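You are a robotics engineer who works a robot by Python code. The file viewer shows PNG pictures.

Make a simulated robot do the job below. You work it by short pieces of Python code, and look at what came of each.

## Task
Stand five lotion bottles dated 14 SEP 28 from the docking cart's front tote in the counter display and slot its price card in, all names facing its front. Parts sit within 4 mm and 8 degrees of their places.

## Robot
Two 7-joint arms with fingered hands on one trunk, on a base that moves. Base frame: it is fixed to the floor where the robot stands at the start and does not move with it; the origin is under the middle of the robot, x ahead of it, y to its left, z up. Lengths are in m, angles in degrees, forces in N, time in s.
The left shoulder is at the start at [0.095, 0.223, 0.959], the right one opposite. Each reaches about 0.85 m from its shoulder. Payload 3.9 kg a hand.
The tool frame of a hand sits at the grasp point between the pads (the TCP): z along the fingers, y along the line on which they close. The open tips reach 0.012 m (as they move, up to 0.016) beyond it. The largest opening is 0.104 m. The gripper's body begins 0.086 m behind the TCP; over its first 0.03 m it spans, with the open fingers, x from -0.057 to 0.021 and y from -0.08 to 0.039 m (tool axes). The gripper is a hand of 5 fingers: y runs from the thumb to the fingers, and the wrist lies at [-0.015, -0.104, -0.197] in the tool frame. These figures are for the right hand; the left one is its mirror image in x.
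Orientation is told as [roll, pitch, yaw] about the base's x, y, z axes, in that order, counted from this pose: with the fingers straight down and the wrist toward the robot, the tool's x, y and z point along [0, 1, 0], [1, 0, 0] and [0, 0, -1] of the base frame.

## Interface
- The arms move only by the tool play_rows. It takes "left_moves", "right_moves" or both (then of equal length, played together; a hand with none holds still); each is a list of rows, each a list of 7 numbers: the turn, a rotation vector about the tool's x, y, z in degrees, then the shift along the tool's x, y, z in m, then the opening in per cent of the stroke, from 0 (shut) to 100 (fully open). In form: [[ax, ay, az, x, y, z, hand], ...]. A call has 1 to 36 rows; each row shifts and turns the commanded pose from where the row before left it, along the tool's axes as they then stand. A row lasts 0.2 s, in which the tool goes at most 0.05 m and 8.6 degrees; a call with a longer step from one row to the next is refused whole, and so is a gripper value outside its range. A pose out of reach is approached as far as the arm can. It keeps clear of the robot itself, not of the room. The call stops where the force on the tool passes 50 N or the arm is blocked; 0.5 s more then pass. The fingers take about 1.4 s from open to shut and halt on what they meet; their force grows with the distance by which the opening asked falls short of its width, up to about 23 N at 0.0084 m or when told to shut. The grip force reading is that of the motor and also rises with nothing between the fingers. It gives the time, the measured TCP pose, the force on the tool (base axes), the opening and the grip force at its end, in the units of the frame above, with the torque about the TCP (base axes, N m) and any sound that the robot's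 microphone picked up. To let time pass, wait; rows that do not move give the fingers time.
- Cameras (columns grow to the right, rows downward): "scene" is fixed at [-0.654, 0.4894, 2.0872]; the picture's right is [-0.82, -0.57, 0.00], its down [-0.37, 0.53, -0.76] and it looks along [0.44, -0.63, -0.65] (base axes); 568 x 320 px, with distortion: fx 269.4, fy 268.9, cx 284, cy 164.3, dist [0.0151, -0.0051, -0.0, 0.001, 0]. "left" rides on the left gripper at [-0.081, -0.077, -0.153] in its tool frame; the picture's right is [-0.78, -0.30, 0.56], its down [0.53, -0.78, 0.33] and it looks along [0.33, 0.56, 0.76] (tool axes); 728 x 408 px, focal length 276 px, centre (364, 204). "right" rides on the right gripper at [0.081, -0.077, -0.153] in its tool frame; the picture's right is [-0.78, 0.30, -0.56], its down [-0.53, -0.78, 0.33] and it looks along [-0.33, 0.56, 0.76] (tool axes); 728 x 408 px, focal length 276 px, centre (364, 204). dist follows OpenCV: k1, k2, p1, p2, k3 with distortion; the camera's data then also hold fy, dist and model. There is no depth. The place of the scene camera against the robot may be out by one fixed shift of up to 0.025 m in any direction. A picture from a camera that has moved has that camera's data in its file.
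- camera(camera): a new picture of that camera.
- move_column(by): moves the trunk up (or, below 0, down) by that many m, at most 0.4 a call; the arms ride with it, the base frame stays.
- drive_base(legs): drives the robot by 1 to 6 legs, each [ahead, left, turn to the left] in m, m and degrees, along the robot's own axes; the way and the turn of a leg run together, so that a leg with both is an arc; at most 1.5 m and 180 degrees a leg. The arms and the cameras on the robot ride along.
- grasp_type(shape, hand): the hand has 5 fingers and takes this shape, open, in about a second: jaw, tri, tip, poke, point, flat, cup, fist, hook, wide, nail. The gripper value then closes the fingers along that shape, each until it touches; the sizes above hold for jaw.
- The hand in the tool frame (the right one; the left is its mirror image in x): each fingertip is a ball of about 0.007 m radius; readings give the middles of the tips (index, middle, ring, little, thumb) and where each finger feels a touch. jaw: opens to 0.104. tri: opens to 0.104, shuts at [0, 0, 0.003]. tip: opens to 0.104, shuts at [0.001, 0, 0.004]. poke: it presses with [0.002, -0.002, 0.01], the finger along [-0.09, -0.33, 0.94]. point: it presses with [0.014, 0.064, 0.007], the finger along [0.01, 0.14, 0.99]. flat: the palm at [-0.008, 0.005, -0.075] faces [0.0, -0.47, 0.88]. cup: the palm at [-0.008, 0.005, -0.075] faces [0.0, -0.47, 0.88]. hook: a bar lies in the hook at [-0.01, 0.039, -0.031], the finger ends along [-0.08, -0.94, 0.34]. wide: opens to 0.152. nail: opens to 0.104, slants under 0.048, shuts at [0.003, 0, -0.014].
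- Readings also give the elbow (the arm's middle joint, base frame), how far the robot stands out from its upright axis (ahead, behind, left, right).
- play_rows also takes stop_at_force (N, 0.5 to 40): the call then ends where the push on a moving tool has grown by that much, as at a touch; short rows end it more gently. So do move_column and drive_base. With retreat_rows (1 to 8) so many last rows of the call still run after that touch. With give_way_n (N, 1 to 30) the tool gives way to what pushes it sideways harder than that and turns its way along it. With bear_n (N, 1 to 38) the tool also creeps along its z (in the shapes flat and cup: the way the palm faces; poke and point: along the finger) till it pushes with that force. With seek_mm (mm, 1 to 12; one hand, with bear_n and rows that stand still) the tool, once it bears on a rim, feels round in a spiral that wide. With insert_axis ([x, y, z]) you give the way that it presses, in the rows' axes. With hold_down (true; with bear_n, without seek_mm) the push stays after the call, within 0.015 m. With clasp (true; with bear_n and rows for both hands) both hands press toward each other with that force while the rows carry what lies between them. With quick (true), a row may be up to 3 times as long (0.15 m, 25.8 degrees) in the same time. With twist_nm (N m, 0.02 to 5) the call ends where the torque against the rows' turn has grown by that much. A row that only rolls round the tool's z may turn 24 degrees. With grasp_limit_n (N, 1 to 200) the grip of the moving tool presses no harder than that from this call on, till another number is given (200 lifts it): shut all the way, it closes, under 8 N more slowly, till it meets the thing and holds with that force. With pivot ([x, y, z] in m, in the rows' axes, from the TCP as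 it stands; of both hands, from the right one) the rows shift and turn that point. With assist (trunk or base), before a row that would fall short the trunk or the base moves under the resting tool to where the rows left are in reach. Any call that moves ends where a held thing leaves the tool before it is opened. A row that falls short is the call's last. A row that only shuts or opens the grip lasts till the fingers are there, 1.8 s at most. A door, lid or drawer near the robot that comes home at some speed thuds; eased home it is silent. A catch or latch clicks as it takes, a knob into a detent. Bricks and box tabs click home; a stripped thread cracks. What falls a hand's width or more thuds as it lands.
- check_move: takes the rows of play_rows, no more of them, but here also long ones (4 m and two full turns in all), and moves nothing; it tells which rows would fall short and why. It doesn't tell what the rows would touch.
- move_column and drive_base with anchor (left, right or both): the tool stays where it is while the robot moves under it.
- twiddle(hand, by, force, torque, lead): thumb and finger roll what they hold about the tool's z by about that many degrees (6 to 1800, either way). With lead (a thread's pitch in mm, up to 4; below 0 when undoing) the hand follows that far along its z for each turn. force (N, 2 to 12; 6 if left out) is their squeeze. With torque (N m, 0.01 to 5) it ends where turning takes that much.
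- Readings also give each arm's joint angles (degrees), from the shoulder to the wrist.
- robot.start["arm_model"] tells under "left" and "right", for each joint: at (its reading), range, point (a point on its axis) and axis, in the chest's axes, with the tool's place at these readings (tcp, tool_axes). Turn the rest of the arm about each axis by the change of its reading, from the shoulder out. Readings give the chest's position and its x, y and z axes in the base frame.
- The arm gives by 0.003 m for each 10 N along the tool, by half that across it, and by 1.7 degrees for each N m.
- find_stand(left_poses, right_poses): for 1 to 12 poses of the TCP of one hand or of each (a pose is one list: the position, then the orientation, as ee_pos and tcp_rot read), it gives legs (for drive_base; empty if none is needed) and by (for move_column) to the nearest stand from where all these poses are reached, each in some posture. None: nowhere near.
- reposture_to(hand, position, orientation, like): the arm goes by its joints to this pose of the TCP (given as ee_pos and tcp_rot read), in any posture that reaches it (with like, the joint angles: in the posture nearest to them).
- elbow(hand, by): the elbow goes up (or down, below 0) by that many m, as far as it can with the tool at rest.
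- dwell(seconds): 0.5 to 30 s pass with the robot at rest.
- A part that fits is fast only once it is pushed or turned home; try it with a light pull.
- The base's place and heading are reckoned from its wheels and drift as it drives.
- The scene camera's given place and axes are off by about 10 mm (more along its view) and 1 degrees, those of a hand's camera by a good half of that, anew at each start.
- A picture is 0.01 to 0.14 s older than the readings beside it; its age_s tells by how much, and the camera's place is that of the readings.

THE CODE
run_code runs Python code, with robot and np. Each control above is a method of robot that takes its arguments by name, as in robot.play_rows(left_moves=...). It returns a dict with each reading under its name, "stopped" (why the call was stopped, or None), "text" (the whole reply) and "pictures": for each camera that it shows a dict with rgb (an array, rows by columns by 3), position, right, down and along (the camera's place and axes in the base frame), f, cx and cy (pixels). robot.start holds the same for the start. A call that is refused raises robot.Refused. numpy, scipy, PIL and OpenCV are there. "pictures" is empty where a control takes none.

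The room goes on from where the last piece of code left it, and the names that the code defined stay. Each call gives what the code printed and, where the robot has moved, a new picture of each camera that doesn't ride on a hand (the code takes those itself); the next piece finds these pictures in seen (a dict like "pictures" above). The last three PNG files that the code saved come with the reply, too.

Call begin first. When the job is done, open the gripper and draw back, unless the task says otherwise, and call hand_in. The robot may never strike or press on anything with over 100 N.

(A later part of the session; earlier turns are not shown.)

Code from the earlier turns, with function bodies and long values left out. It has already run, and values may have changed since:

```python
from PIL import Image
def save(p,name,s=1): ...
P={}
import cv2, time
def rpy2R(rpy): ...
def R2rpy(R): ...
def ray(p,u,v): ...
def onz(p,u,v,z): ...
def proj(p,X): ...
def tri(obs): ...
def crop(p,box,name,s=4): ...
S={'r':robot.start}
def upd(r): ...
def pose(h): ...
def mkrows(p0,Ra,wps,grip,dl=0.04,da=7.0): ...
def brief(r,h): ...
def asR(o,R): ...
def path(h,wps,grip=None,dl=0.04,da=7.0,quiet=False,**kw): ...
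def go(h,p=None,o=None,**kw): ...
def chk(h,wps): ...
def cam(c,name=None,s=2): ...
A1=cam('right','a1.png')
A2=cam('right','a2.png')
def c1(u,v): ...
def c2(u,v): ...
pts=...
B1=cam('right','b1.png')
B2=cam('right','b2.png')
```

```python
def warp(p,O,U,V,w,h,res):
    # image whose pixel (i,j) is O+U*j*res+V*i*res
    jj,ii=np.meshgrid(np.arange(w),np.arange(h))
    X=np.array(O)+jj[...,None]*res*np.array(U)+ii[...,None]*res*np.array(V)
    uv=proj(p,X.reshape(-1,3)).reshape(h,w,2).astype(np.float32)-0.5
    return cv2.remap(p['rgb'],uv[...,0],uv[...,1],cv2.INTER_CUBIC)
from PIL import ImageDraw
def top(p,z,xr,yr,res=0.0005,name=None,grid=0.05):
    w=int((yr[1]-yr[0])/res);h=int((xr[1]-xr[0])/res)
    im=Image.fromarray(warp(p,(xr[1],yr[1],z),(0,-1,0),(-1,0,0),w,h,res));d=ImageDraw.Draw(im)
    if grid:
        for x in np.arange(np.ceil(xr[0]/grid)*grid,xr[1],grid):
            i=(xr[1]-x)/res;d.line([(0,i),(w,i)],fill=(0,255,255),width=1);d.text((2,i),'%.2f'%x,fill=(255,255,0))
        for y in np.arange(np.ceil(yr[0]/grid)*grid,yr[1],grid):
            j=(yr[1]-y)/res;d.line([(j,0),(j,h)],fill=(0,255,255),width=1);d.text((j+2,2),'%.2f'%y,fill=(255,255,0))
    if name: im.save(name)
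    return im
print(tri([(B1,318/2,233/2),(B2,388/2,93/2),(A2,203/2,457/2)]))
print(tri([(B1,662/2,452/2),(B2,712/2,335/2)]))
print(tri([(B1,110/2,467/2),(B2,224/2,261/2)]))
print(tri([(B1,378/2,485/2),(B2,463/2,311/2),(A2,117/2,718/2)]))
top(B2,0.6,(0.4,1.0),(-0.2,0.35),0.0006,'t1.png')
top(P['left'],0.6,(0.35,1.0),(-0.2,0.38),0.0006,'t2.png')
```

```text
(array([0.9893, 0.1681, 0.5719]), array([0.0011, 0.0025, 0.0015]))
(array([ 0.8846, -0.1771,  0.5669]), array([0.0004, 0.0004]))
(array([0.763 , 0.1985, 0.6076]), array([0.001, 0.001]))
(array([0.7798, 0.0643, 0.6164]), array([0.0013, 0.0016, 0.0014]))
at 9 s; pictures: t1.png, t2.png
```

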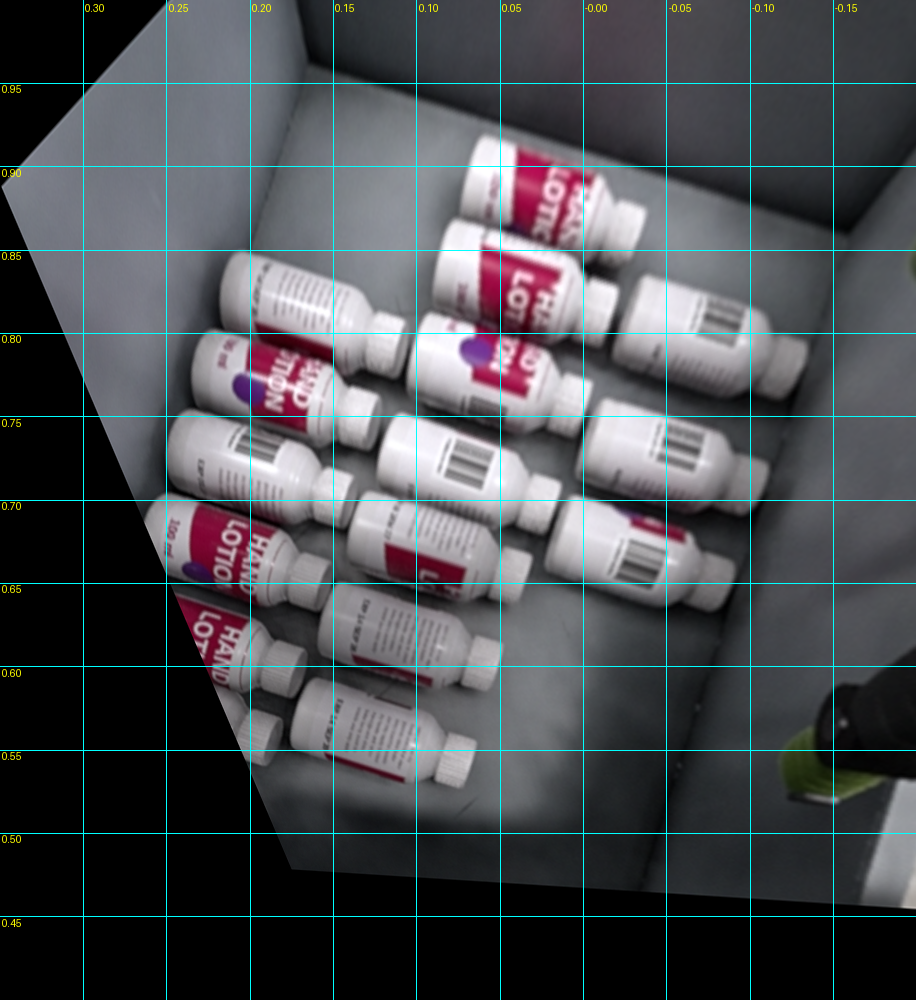

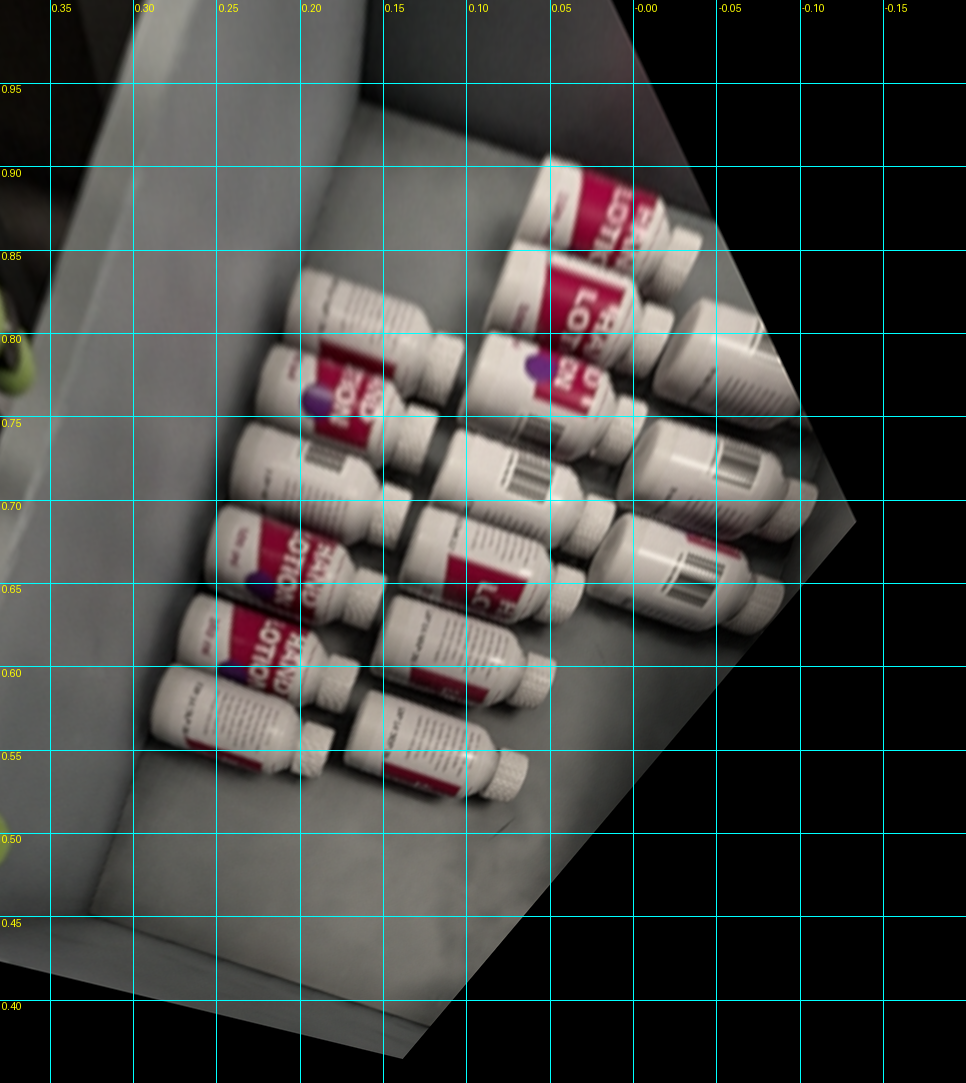

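```python
chk('right',[((0.58,0.06,0.80),(0,0,-17)),((0.58,0.06,0.67),(0,0,-17))])
path('right',[((0.58,0.06,0.80),(0,0,-17)),((0.58,0.06,0.67),(0,0,-17))],dl=0.025)
D1=cam('right','d1.png')
crop(D1,(0,100,300,408),'d1c.png',4)
```

```text
every row is in reach
right fingertips at the last pose, as now bent (base frame): [[0.635, 0.049, 0.668], [0.631, 0.033, 0.667], [0.626, 0.016, 0.671], [0.62, 0.003, 0.69], [0.521, 0.078, 0.669]]
right t 11.6 pos [0.5771, 0.0588, 0.6716] rot [0.1, 0.0, -16.8] F [0.5, -0.1, -0.2] w 0.1036 gf 0.1 elb [0.4181, -0.2223, 0.9] J [97.2, 3.6, -93.7, 86.4, 43.7, -92.0, 101.4] stopped: None
at 12 s; pictures: scene, d1.png, d1c.png
```

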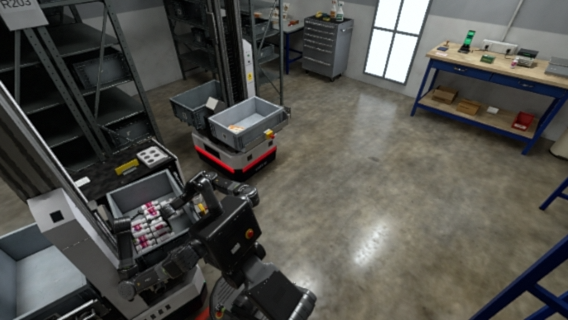

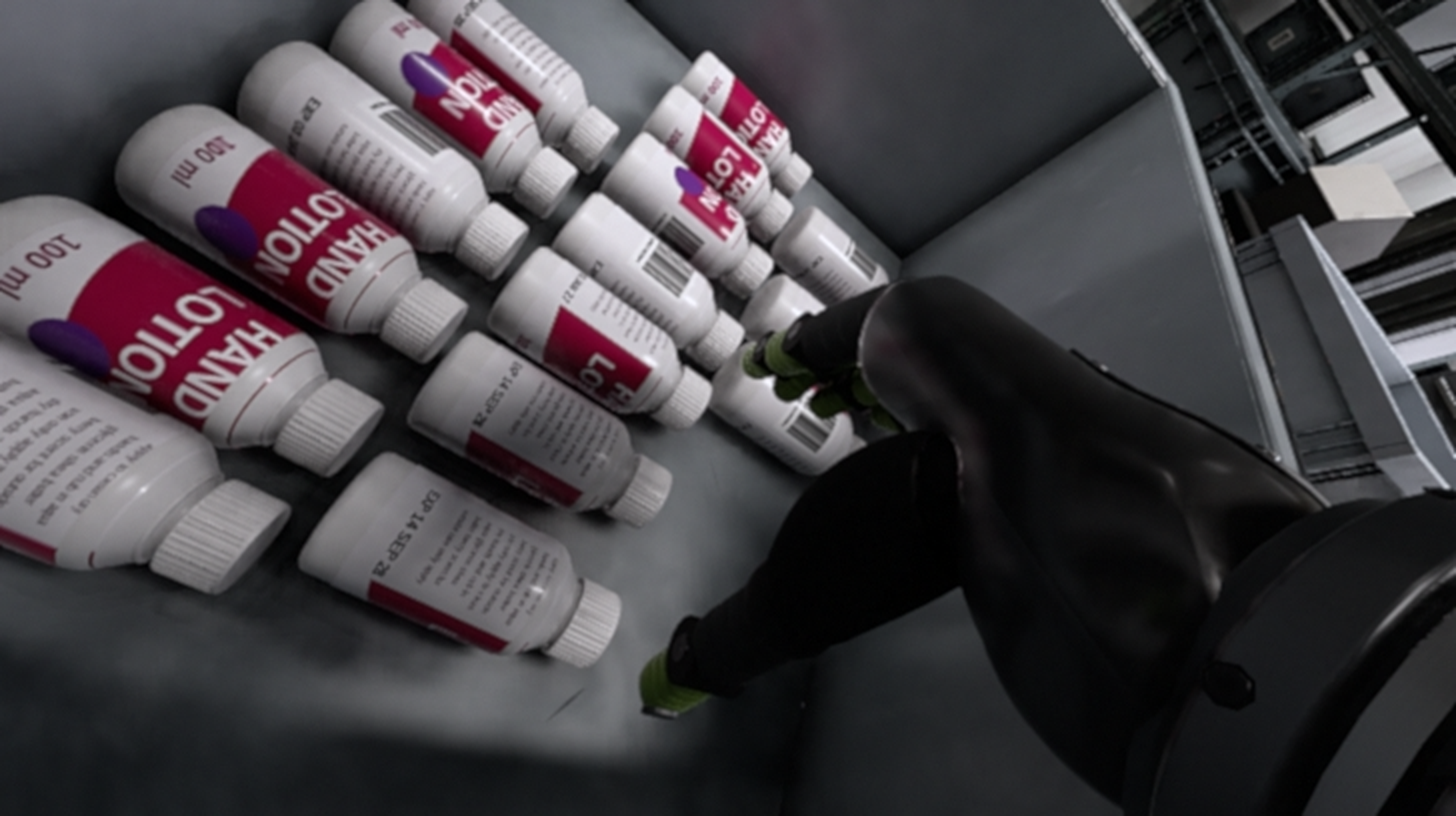

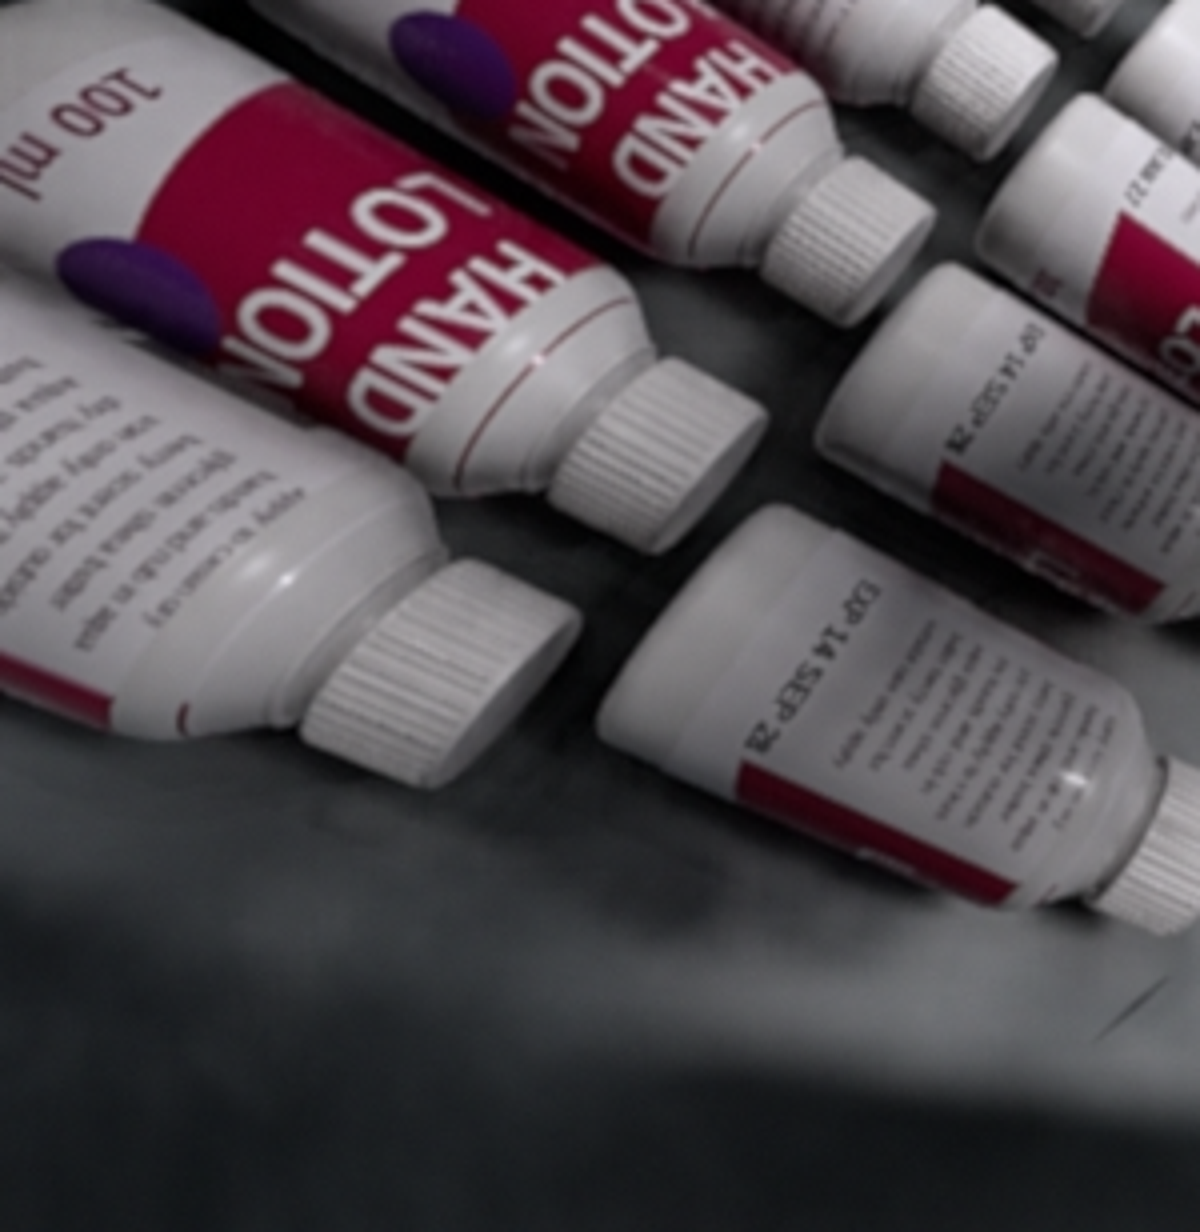

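```python
chk('left',[((0.50,0.27,0.95),None),((0.42,0.30,1.05),(0,-30,0))])
path('left',[((0.50,0.27,0.95),None),((0.42,0.30,1.05),(0,-30,0))])
L1=cam('left','l1.png')
```

```text
every row is in reach
left fingertips at the last pose, as now bent (base frame): [[0.471, 0.292, 1.077], [0.472, 0.309, 1.077], [0.471, 0.326, 1.081], [0.459, 0.341, 1.096], [0.369, 0.298, 1.02]]
left t 12.4 pos [0.52, 0.2809, 0.8704] rot [0.3, 0.5, -0.2] F [0.3, -0.2, 0.3] w 0.1037 gf 0.1 elb [0.3003, 0.4459, 0.8368] J [71.8, 43.9, -17.2, 120.8, 52.9, -115.8, 36.1] stopped: stopped in row 3 (left hand): the arm was blocked; the commanded pose is now the measured one
at 12 s; pictures: scene, l1.png
```

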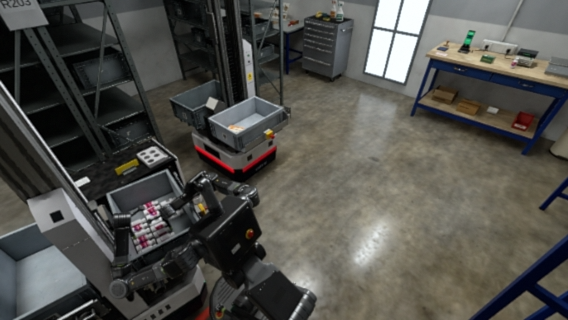

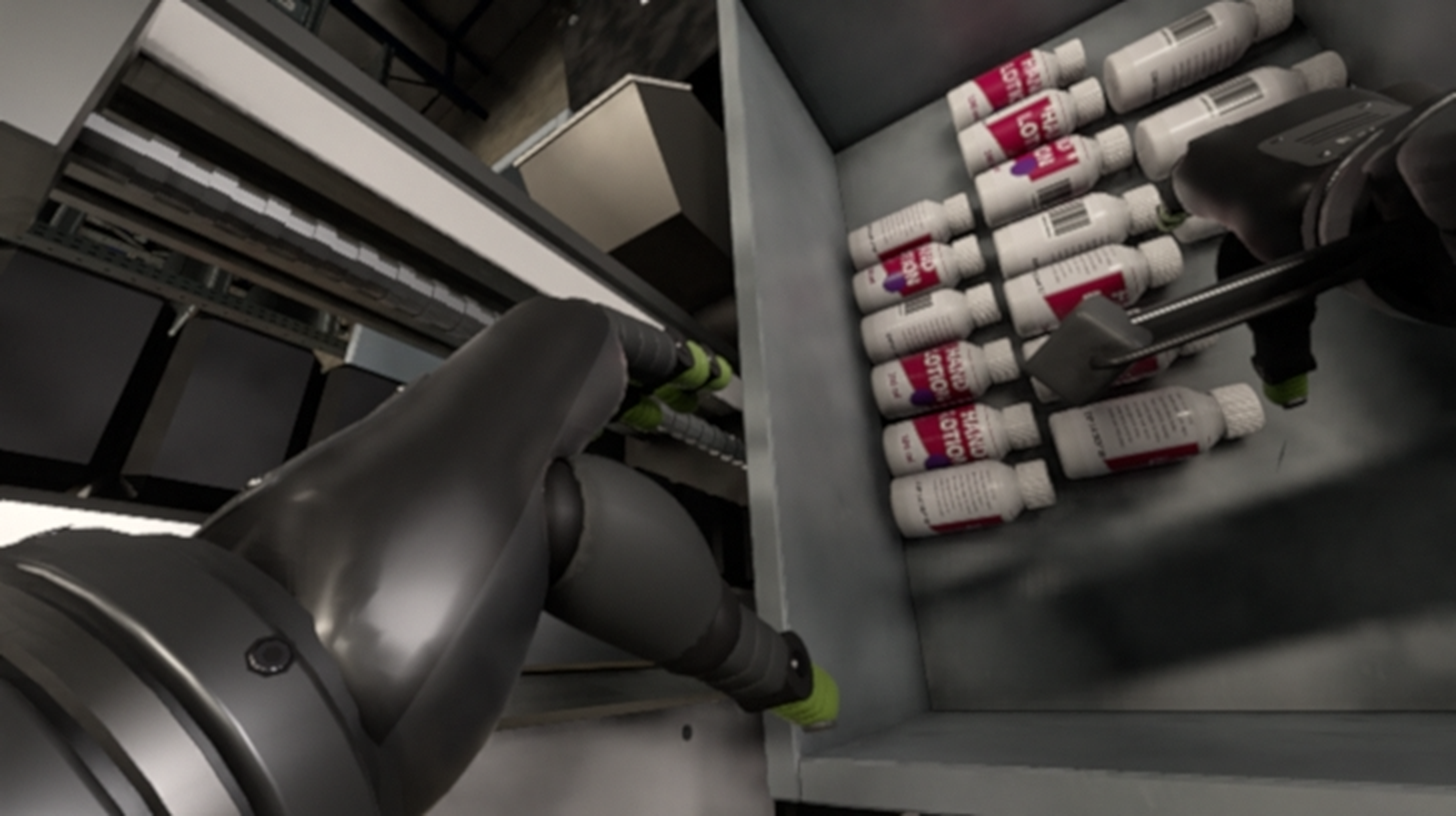

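```python
print(S['r']['text'])
crop(seen['scene'],(0,150,240,320),'c.png',6)
sc=P['scene']
def projs(X):
    K=np.array([[sc['f'],0,sc['cx']],[0,sc['fy'],sc['cy']],[0,0,1]])
    Rm=np.array([sc['right'],sc['down'],sc['along']]);Xc=(np.atleast_2d(X)-sc['position'])@Rm.T
    return cv2.projectPoints(Xc,np.zeros(3),np.zeros(3),K,np.array(sc['dist']))[0][:,0]
print((projs([S['r']['left_elbow'],S['r']['left_ee_pos'],[0.095,0.223,0.959]])-[0,150])*6)
```

```text
t: 12.4
left_ee_pos: [0.52, 0.2809, 0.8704]
left_tcp_rot: [0.3, 0.5, -0.2]
left_contact_force: [0.3, -0.2, 0.3]
left_ft_torque: [0.0, 0.0, 0.0]
left_grip_width: 0.1037
left_gripper_force: 0.1
left_shape: jaw
left_fingertips: [[-0.0063, 0.0571, 0.0032], [0.0115, 0.0592, 0.004], [0.0277, 0.06, 0.0001], [0.0435, 0.0566, -0.0187], [-0.0005, -0.0588, 0.0014]]
left_joint angles: [71.8, 43.9, -17.2, 120.8, 52.9, -115.8, 36.1]
left_elbow: [0.3003, 0.4459, 0.8368]
right_ee_pos: [0.5768, 0.0601, 0.6709]
right_tcp_rot: [0.1, 0.1, -16.8]
right_contact_force: [0.4, 0.4, -0.3]
right_ft_torque: [0.03, 0.02, -0.01]
right_grip_width: 0.1036
right_gripper_force: 0.1
right_shape: jaw
right_fingertips: [[0.0052, 0.058, 0.0036], [-0.0112, 0.0593, 0.0042], [-0.028, 0.0585, 0.0002], [-0.0428, 0.0569, -0.0194], [-0.0008, -0.0583, 0.0024]]
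right_joint angles: [96.4, 3.6, -92.8, 86.2, 42.9, -92.4, 100.6]
right_elbow: [0.4166, -0.2235, 0.8943]
left joints allow a turn about the tool's z of: [200.0, -140.0]
the left forearm leant on something, up to 65 N
trunk travel left (down, up): [-0.098, 0.293]
robot x, y, heading: [-0.0038, 0.0029, -0.1]
stands out: [0.65, 0.447, 0.527, 0.284]
chest position: [0.0579, 0.0013, 0.9706]
chest axes: [[0.9539, 0.0001, -0.3002], [-0.0007, 1.0, -0.0017], [0.3002, 0.0018, 0.9539]]
stops so far: 1
stopped in row 3 (left hand): the arm was blocked; the commanded pose is now the measured one
[[ 718.4262  836.755 ]
 [ 743.7834  522.1151]
 [1089.9258  672.285 ]]
at 12 s; pictures: c.png
```

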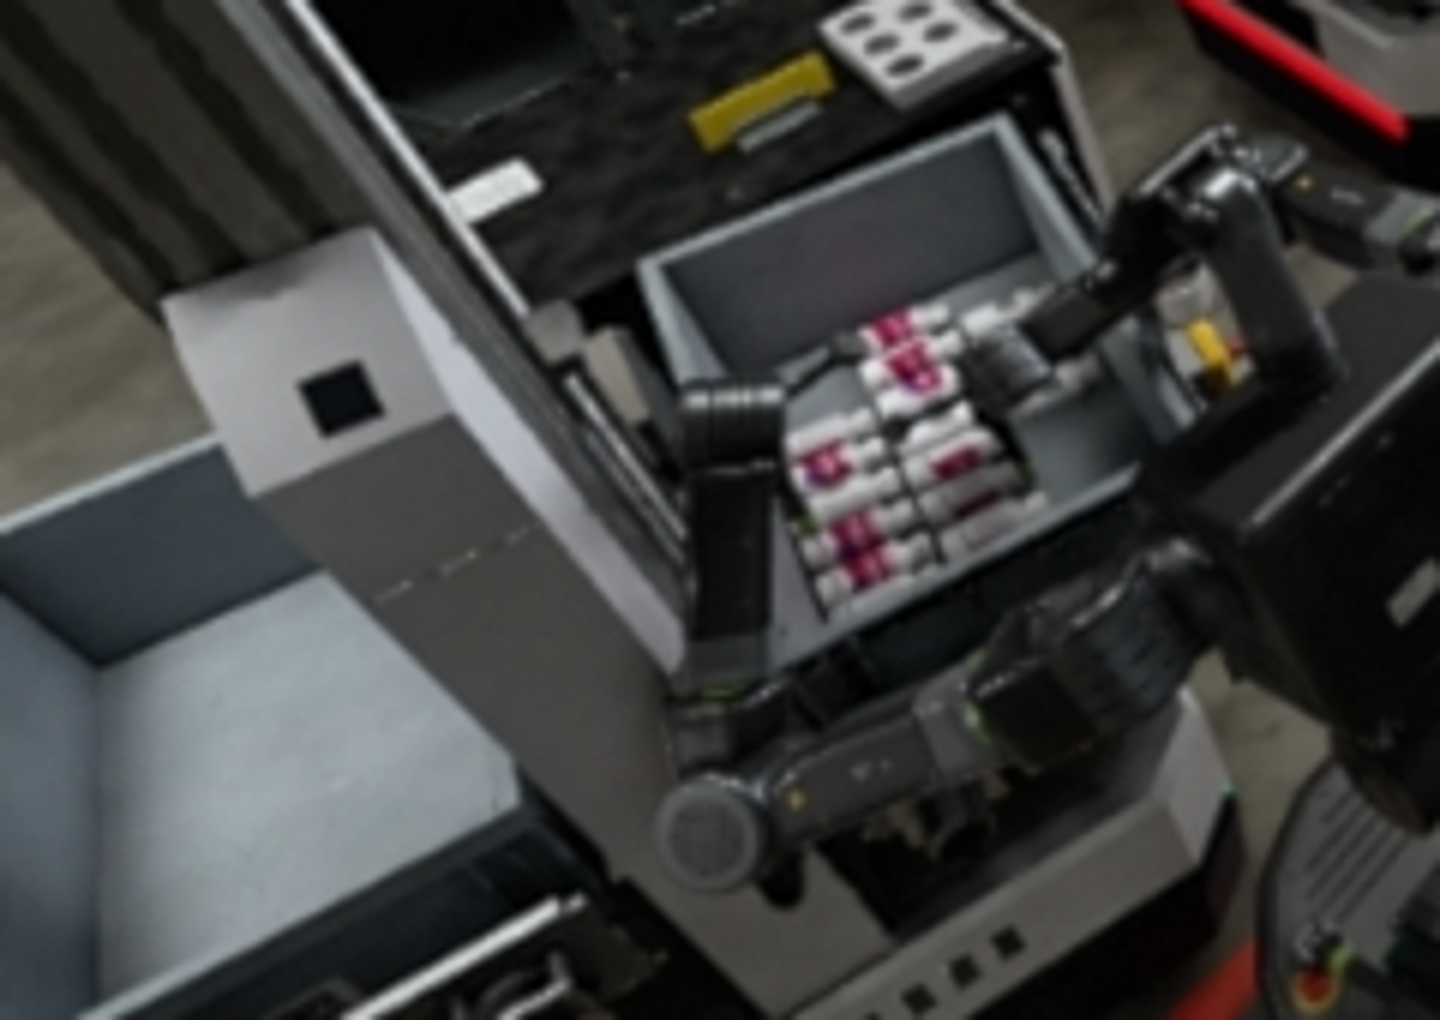

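```python
def tops(p,z,xr,yr,res=0.004,name=None,grid=0.25):
    w=int((yr[1]-yr[0])/res);h=int((xr[1]-xr[0])/res)
    jj,ii=np.meshgrid(np.arange(w),np.arange(h))
    X=np.stack([xr[1]-ii*res,yr[1]-jj*res,np.full(ii.shape,z)],-1).reshape(-1,3)
    uv=projs(X).reshape(h,w,2).astype(np.float32)-0.5
    im=Image.fromarray(cv2.remap(p['rgb'],uv[...,0],uv[...,1],cv2.INTER_CUBIC));d=ImageDraw.Draw(im)
    for x in np.arange(np.ceil(xr[0]/grid)*grid,xr[1],grid):
        i=(xr[1]-x)/res;d.line([(0,i),(w,i)],fill=(0,160,160),width=1);d.text((2,i),'%.2f'%x,fill=(255,255,0))
    for y in np.arange(np.ceil(yr[0]/grid)*grid,yr[1],grid):
        j=(yr[1]-y)/res;d.line([(j,0),(j,h)],fill=(0,160,160),width=1);d.text((j+2,2),'%.2f'%y,fill=(255,255,0))
    im.save(name)
tops(seen['scene'],0.0,(-1.0,2.8),(-2.2,1.2),0.0035,'floor.png')
top(A1,0.0,(0.3,2.6),(-1.8,0.4),0.0025,'floor2.png',0.25)
top(P['right'],0.0,(-0.1,1.8),(-1.2,0.5),0.002,'floor3.png',0.25)
```

```text
at 12 s; pictures: floor.png, floor2.png, floor3.png
```

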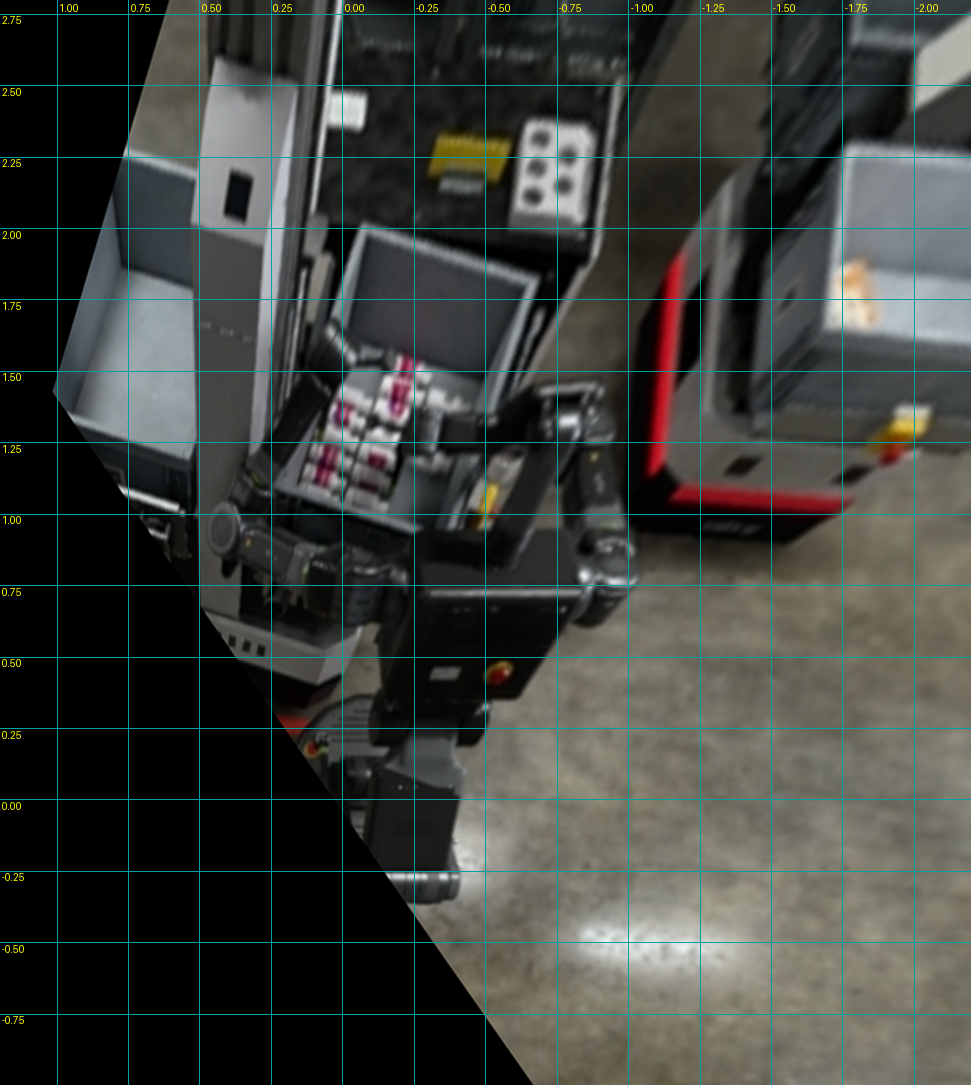

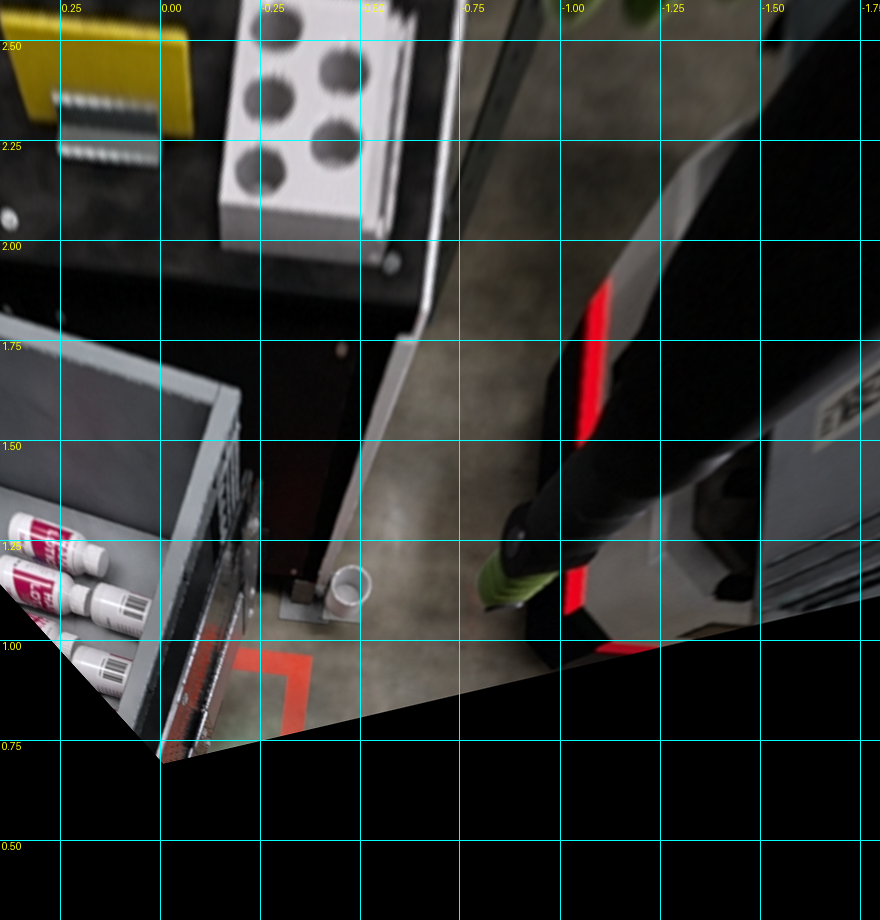

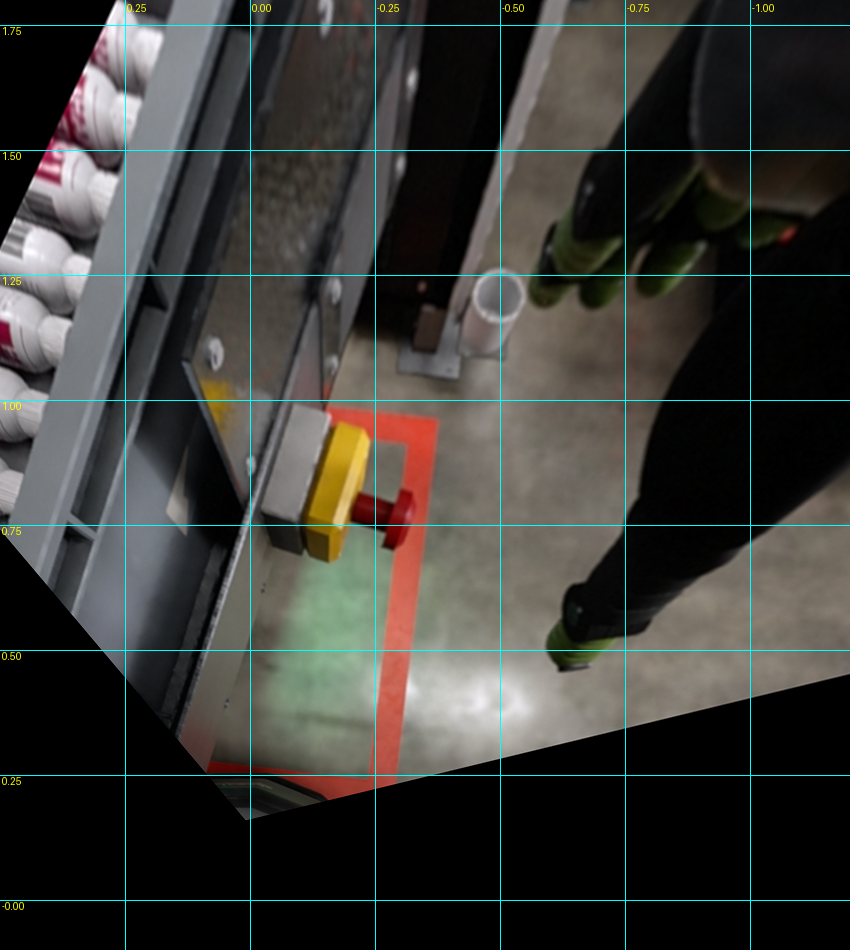

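```python
def brief(r,h):
    print(h,'t',r['t'],'pos',r[h+'_ee_pos'],'rot',r[h+'_tcp_rot'],'F',r[h+'_contact_force'],'T',r[h+'_ft_torque'],'w',r[h+'_grip_width'],'gf',r[h+'_gripper_force'],'elb',r[h+'_elbow'],'J',r[h+'_joint angles'])
    known=('t:','left_ee','left_tcp','left_contact','left_ft','left_grip','left_shape','left_fingertips','left_joint','left_elbow','right_ee','right_tcp','right_contact','right_ft','right_grip','right_shape','right_fingertips','right_joint','right_elbow','trunk travel','robot x','stands out','chest ','stops so far','left joints allow','right joints allow')
    for l in r['text'].split('\n'):
        if not l.startswith(known): print('   >>',l)
def base():
    r=S['r'];print('base',r['robot x, y, heading'],'out',r['stands out'],'chest',r['chest position'],r['chest axes'][0],'travel',r['trunk travel left (down, up)'])
def drive(legs,**kw):
    r=upd(robot.drive_base(legs=legs,**kw));brief(r,'left');brief(r,'right');base();return r
go('right',(0.58,0.04,0.90),None,dl=0.03)
drive([[-0.04,-0.02,0],[0.0,-0.25,0]])
```

```text
right t 14.5 pos [0.5828, 0.0398, 0.9009] rot [0.1, 0.1, -16.8] F [1.1, -0.1, -0.5] T [0.0, -0.01, 0.0] w 0.1036 gf 0.0 elb [0.4133, -0.2384, 1.0438] J [121.7, 6.1, -82.6, 85.2, 66.2, -102.4, 90.6]
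   >> the left forearm leant on something, up to 17 N
left t 17.2 pos [0.4828, 0.0035, 0.8707] rot [0.3, 0.3, -0.4] F [0.6, -0.4, 0.5] T [-0.01, -0.03, -0.01] w 0.1037 gf 0.0 elb [0.2627, 0.1716, 0.8338] J [71.8, 43.8, -17.1, 120.9, 52.9, -115.9, 36.2]
   >> the left forearm leant on something, up to 8 N
right t 17.2 pos [0.542, -0.2375, 0.9012] rot [0.2, 0.1, -16.9] F [0.3, -0.1, 0.6] T [-0.04, -0.02, 0.01] w 0.1036 gf 0.1 elb [0.3694, -0.515, 1.0461] J [121.8, 6.2, -82.6, 85.5, 66.2, -102.6, 90.7]
   >> the left forearm leant on something, up to 8 N
base [-0.0412, -0.2756, -0.2] out [0.655, 0.446, 0.526, 0.298] chest [0.0197, -0.2749, 0.9706] [0.9536, -0.0022, -0.301] travel [-0.099, 0.293]
at 17 s; pictures: scene
```

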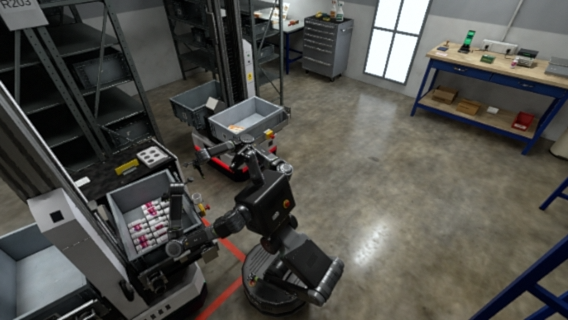

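```python
r=upd(robot.move_column(by=0.1));brief(r,'left');brief(r,'right');base()
L2=cam('left','l2.png')
R2=cam('right','r2.png')
s=cam('scene');crop(s,(40,120,360,320),'c.png',5)
```

```text
left t 19.1 pos [0.4815, 0.0037, 0.9713] rot [0.3, 0.3, -0.4] F [-0.9, -0.1, -0.4] T [-0.02, 0.04, 0.01] w 0.1037 gf 0.2 elb [0.2224, 0.1613, 0.9529] J [63.2, 42.2, -22.5, 112.1, 48.3, -108.4, 32.2]
right t 19.1 pos [0.5441, -0.2355, 0.9991] rot [0.3, 0.1, -16.8] F [-0.4, 0.4, -0.1] T [0.0, -0.01, -0.02] w 0.1036 gf 0.0 elb [0.333, -0.4727, 1.0592] J [92.4, -1.5, -58.9, 75.6, 35.5, -111.4, 71.2]
base [-0.0412, -0.2756, -0.2] out [0.656, 0.414, 0.519, 0.284] chest [-0.0288, -0.2725, 1.0822] [0.9908, -0.002, -0.1351] travel [-0.199, 0.193]
at 19 s; pictures: scene, l2.png, r2.png, c.png
```

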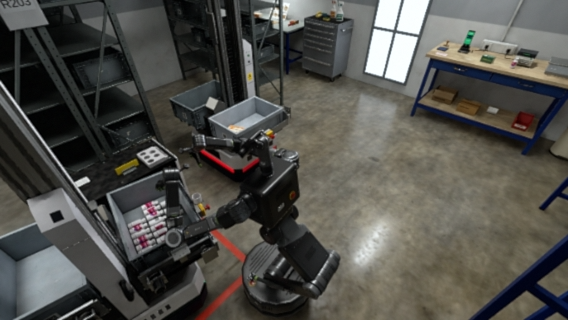

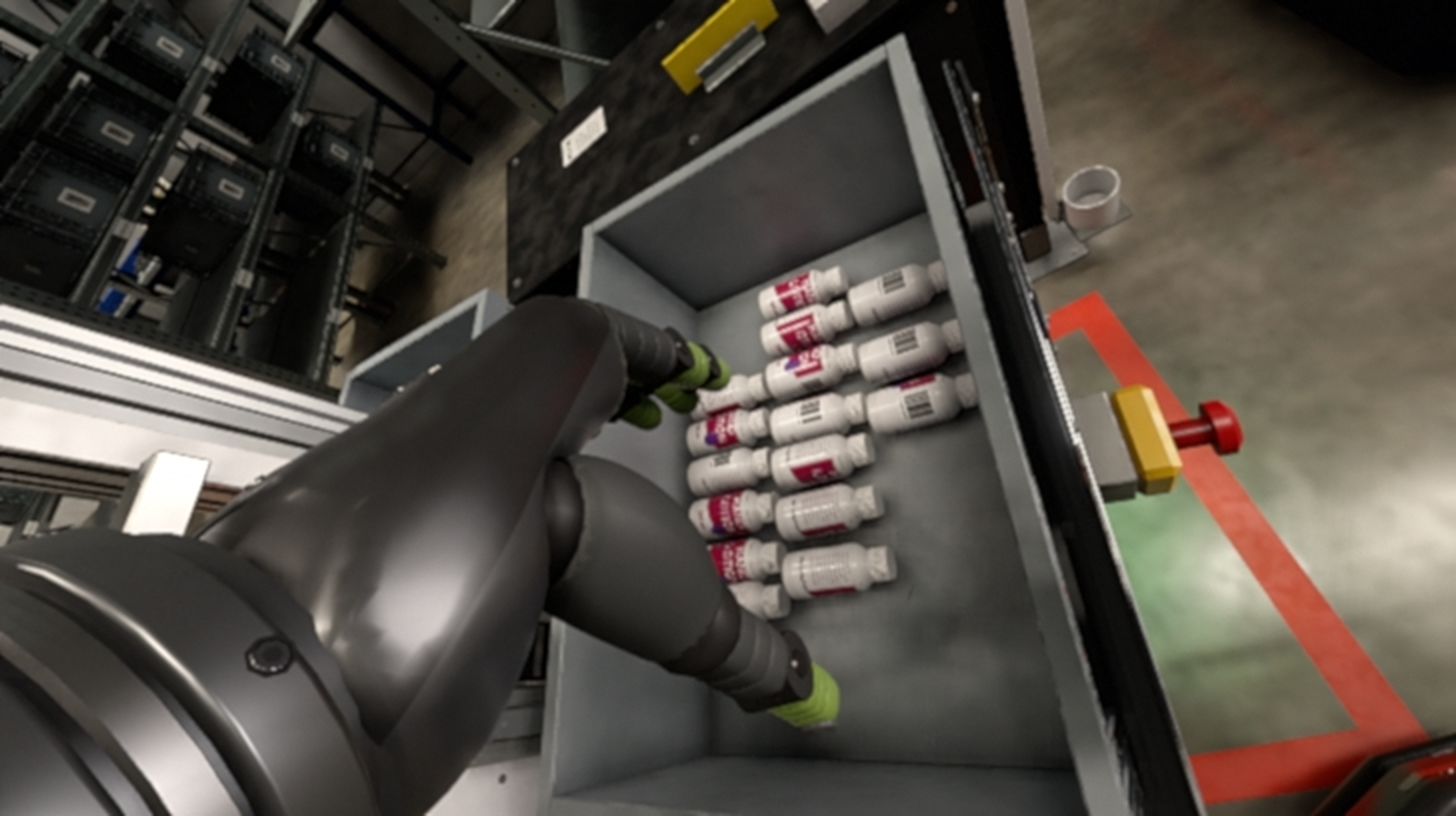

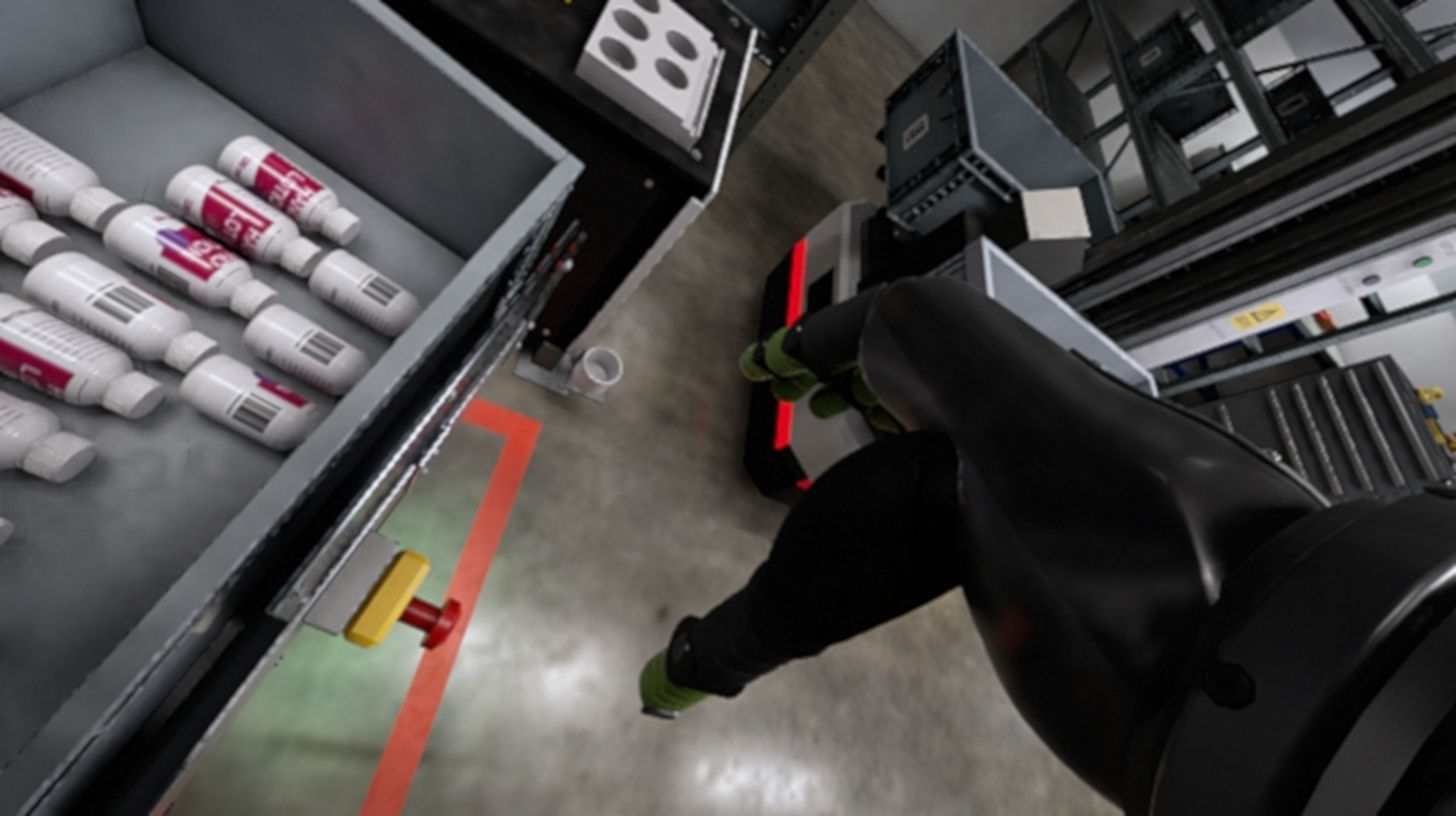

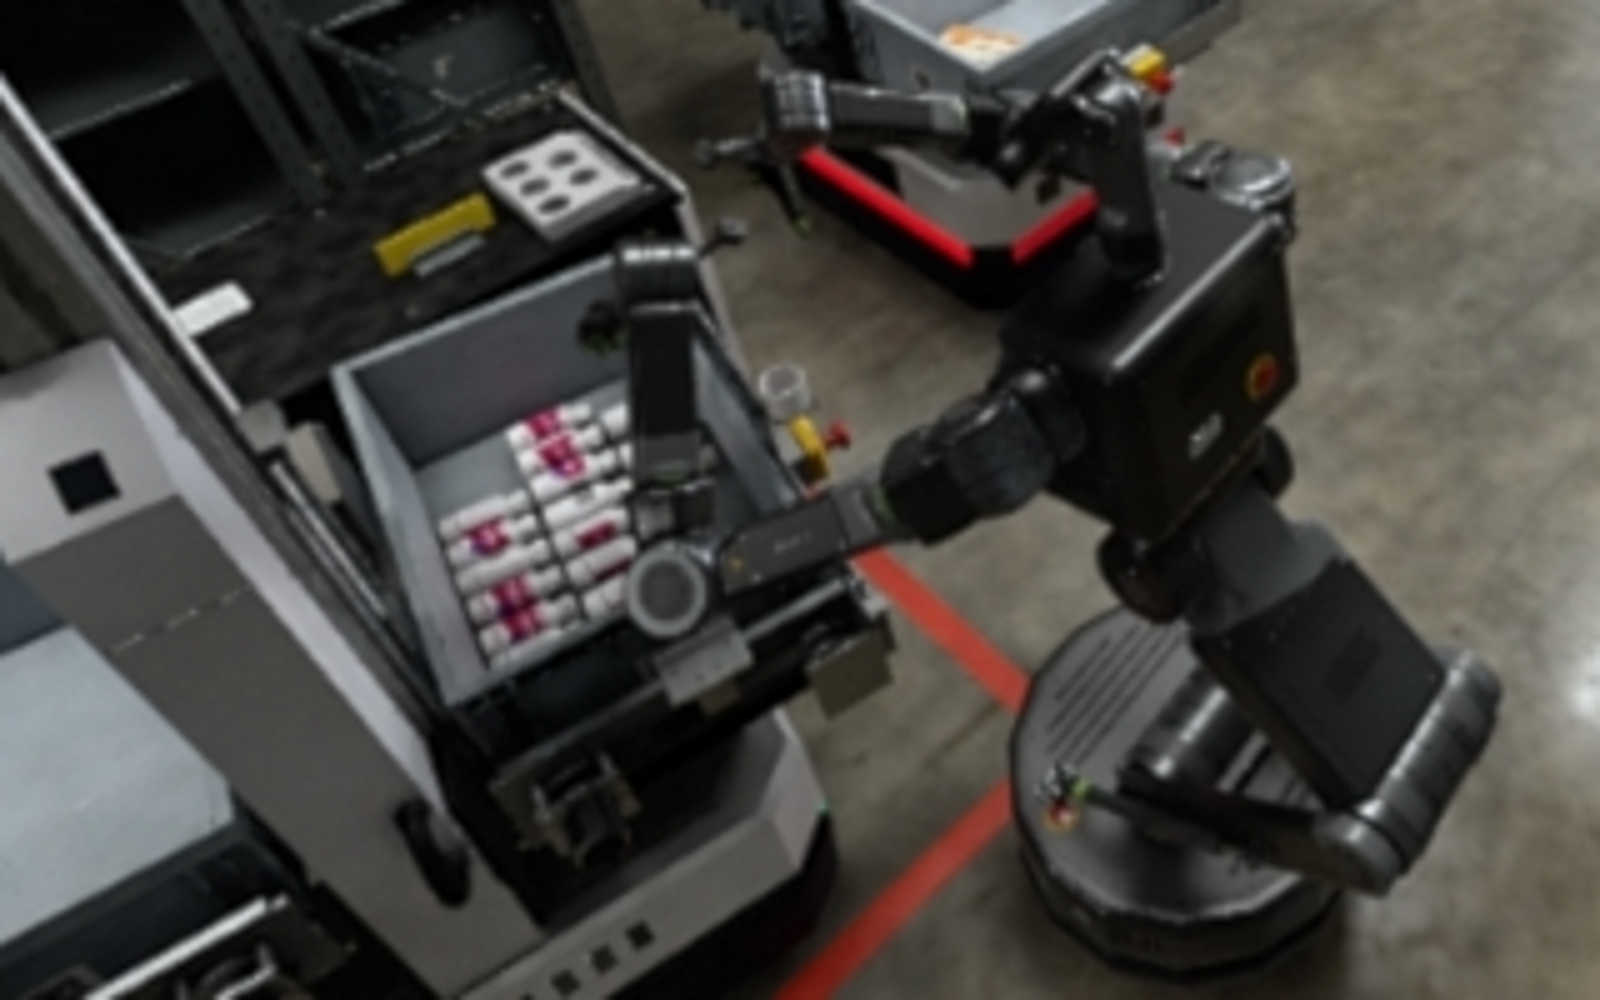

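```python
print('estop',tri([(L2,1240/2,428/2),(R2,455/2,622/2),(P['right'],565/2,465/2)]))
print('toteFR',tri([(L2,903/2,33/2),(R2,584/2,166/2),(A1,489/2,407/2),(A2,622/2,632/2)]))
print('toteFL',tri([(L2,584/2,228/2),(A1,91/2,39/2),(A2,245/2,283/2)]))
print('toteNLin',tri([(L2,553/2,797/2),(L1,803/2,760/2)]))
print('toteNLb',tri([(L2,712/2,755/2),(L1,928/2,710/2),(P['left'],928/2,735/2)]))
print('toteFLb',tri([(L2,699/2,310/2),(L1,836/2,153/2),(P['left'],833/2,138/2)]))
print('toteFLb R',tri([(B1,318/2,233/2),(B2,388/2,93/2),(A2,203/2,457/2),(R2,146/2,45/2)]))
s=seen['scene']
print('mast cover top near-right',[onz(s,40+178/5,120+495/5,z) for z in (1.1,1.2,1.3,1.4)])
print('mast cover bottom near-right',[onz(s,40+545/5,120+945/5,z) for z in (0.3,0.35,0.4)])
top(L2,0.79,(0.2,1.2),(-0.35,0.6),0.001,'t1.png',0.1)
```

```text
estop (array([ 0.5124, -0.2142,  0.6182]), array([0.0106, 0.0084, 0.0091]))
toteFR (array([ 0.8906, -0.2041,  0.7767]), array([0.0105, 0.0029, 0.0071, 0.0027]))
toteFL (array([1.0036, 0.1716, 0.786 ]), array([0.0098, 0.0051, 0.0048]))
toteNLin (array([0.4495, 0.3323, 0.7767]), array([0.0021, 0.0021]))
toteNLb (array([0.4519, 0.3433, 0.5509]), array([0.0007, 0.0015, 0.0013]))
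toteFLb (array([1.0008, 0.1574, 0.5536]), array([0.0022, 0.0024, 0.001 ]))
toteFLb R (array([0.9925, 0.1686, 0.5676]), array([0.0007, 0.0031, 0.0016, 0.0018]))
mast cover top near-right [array([0.5696, 0.3904, 1.1   ]), array([0.4457, 0.4004, 1.2   ]), array([0.3217, 0.4105, 1.3   ]), array([0.1978, 0.4205, 1.4   ])]
mast cover bottom near-right [array([0.4431, 0.3913, 0.3   ]), array([0.4124, 0.394 , 0.35  ]), array([0.3817, 0.3968, 0.4   ])]
at 19 s; pictures: t1.png
```

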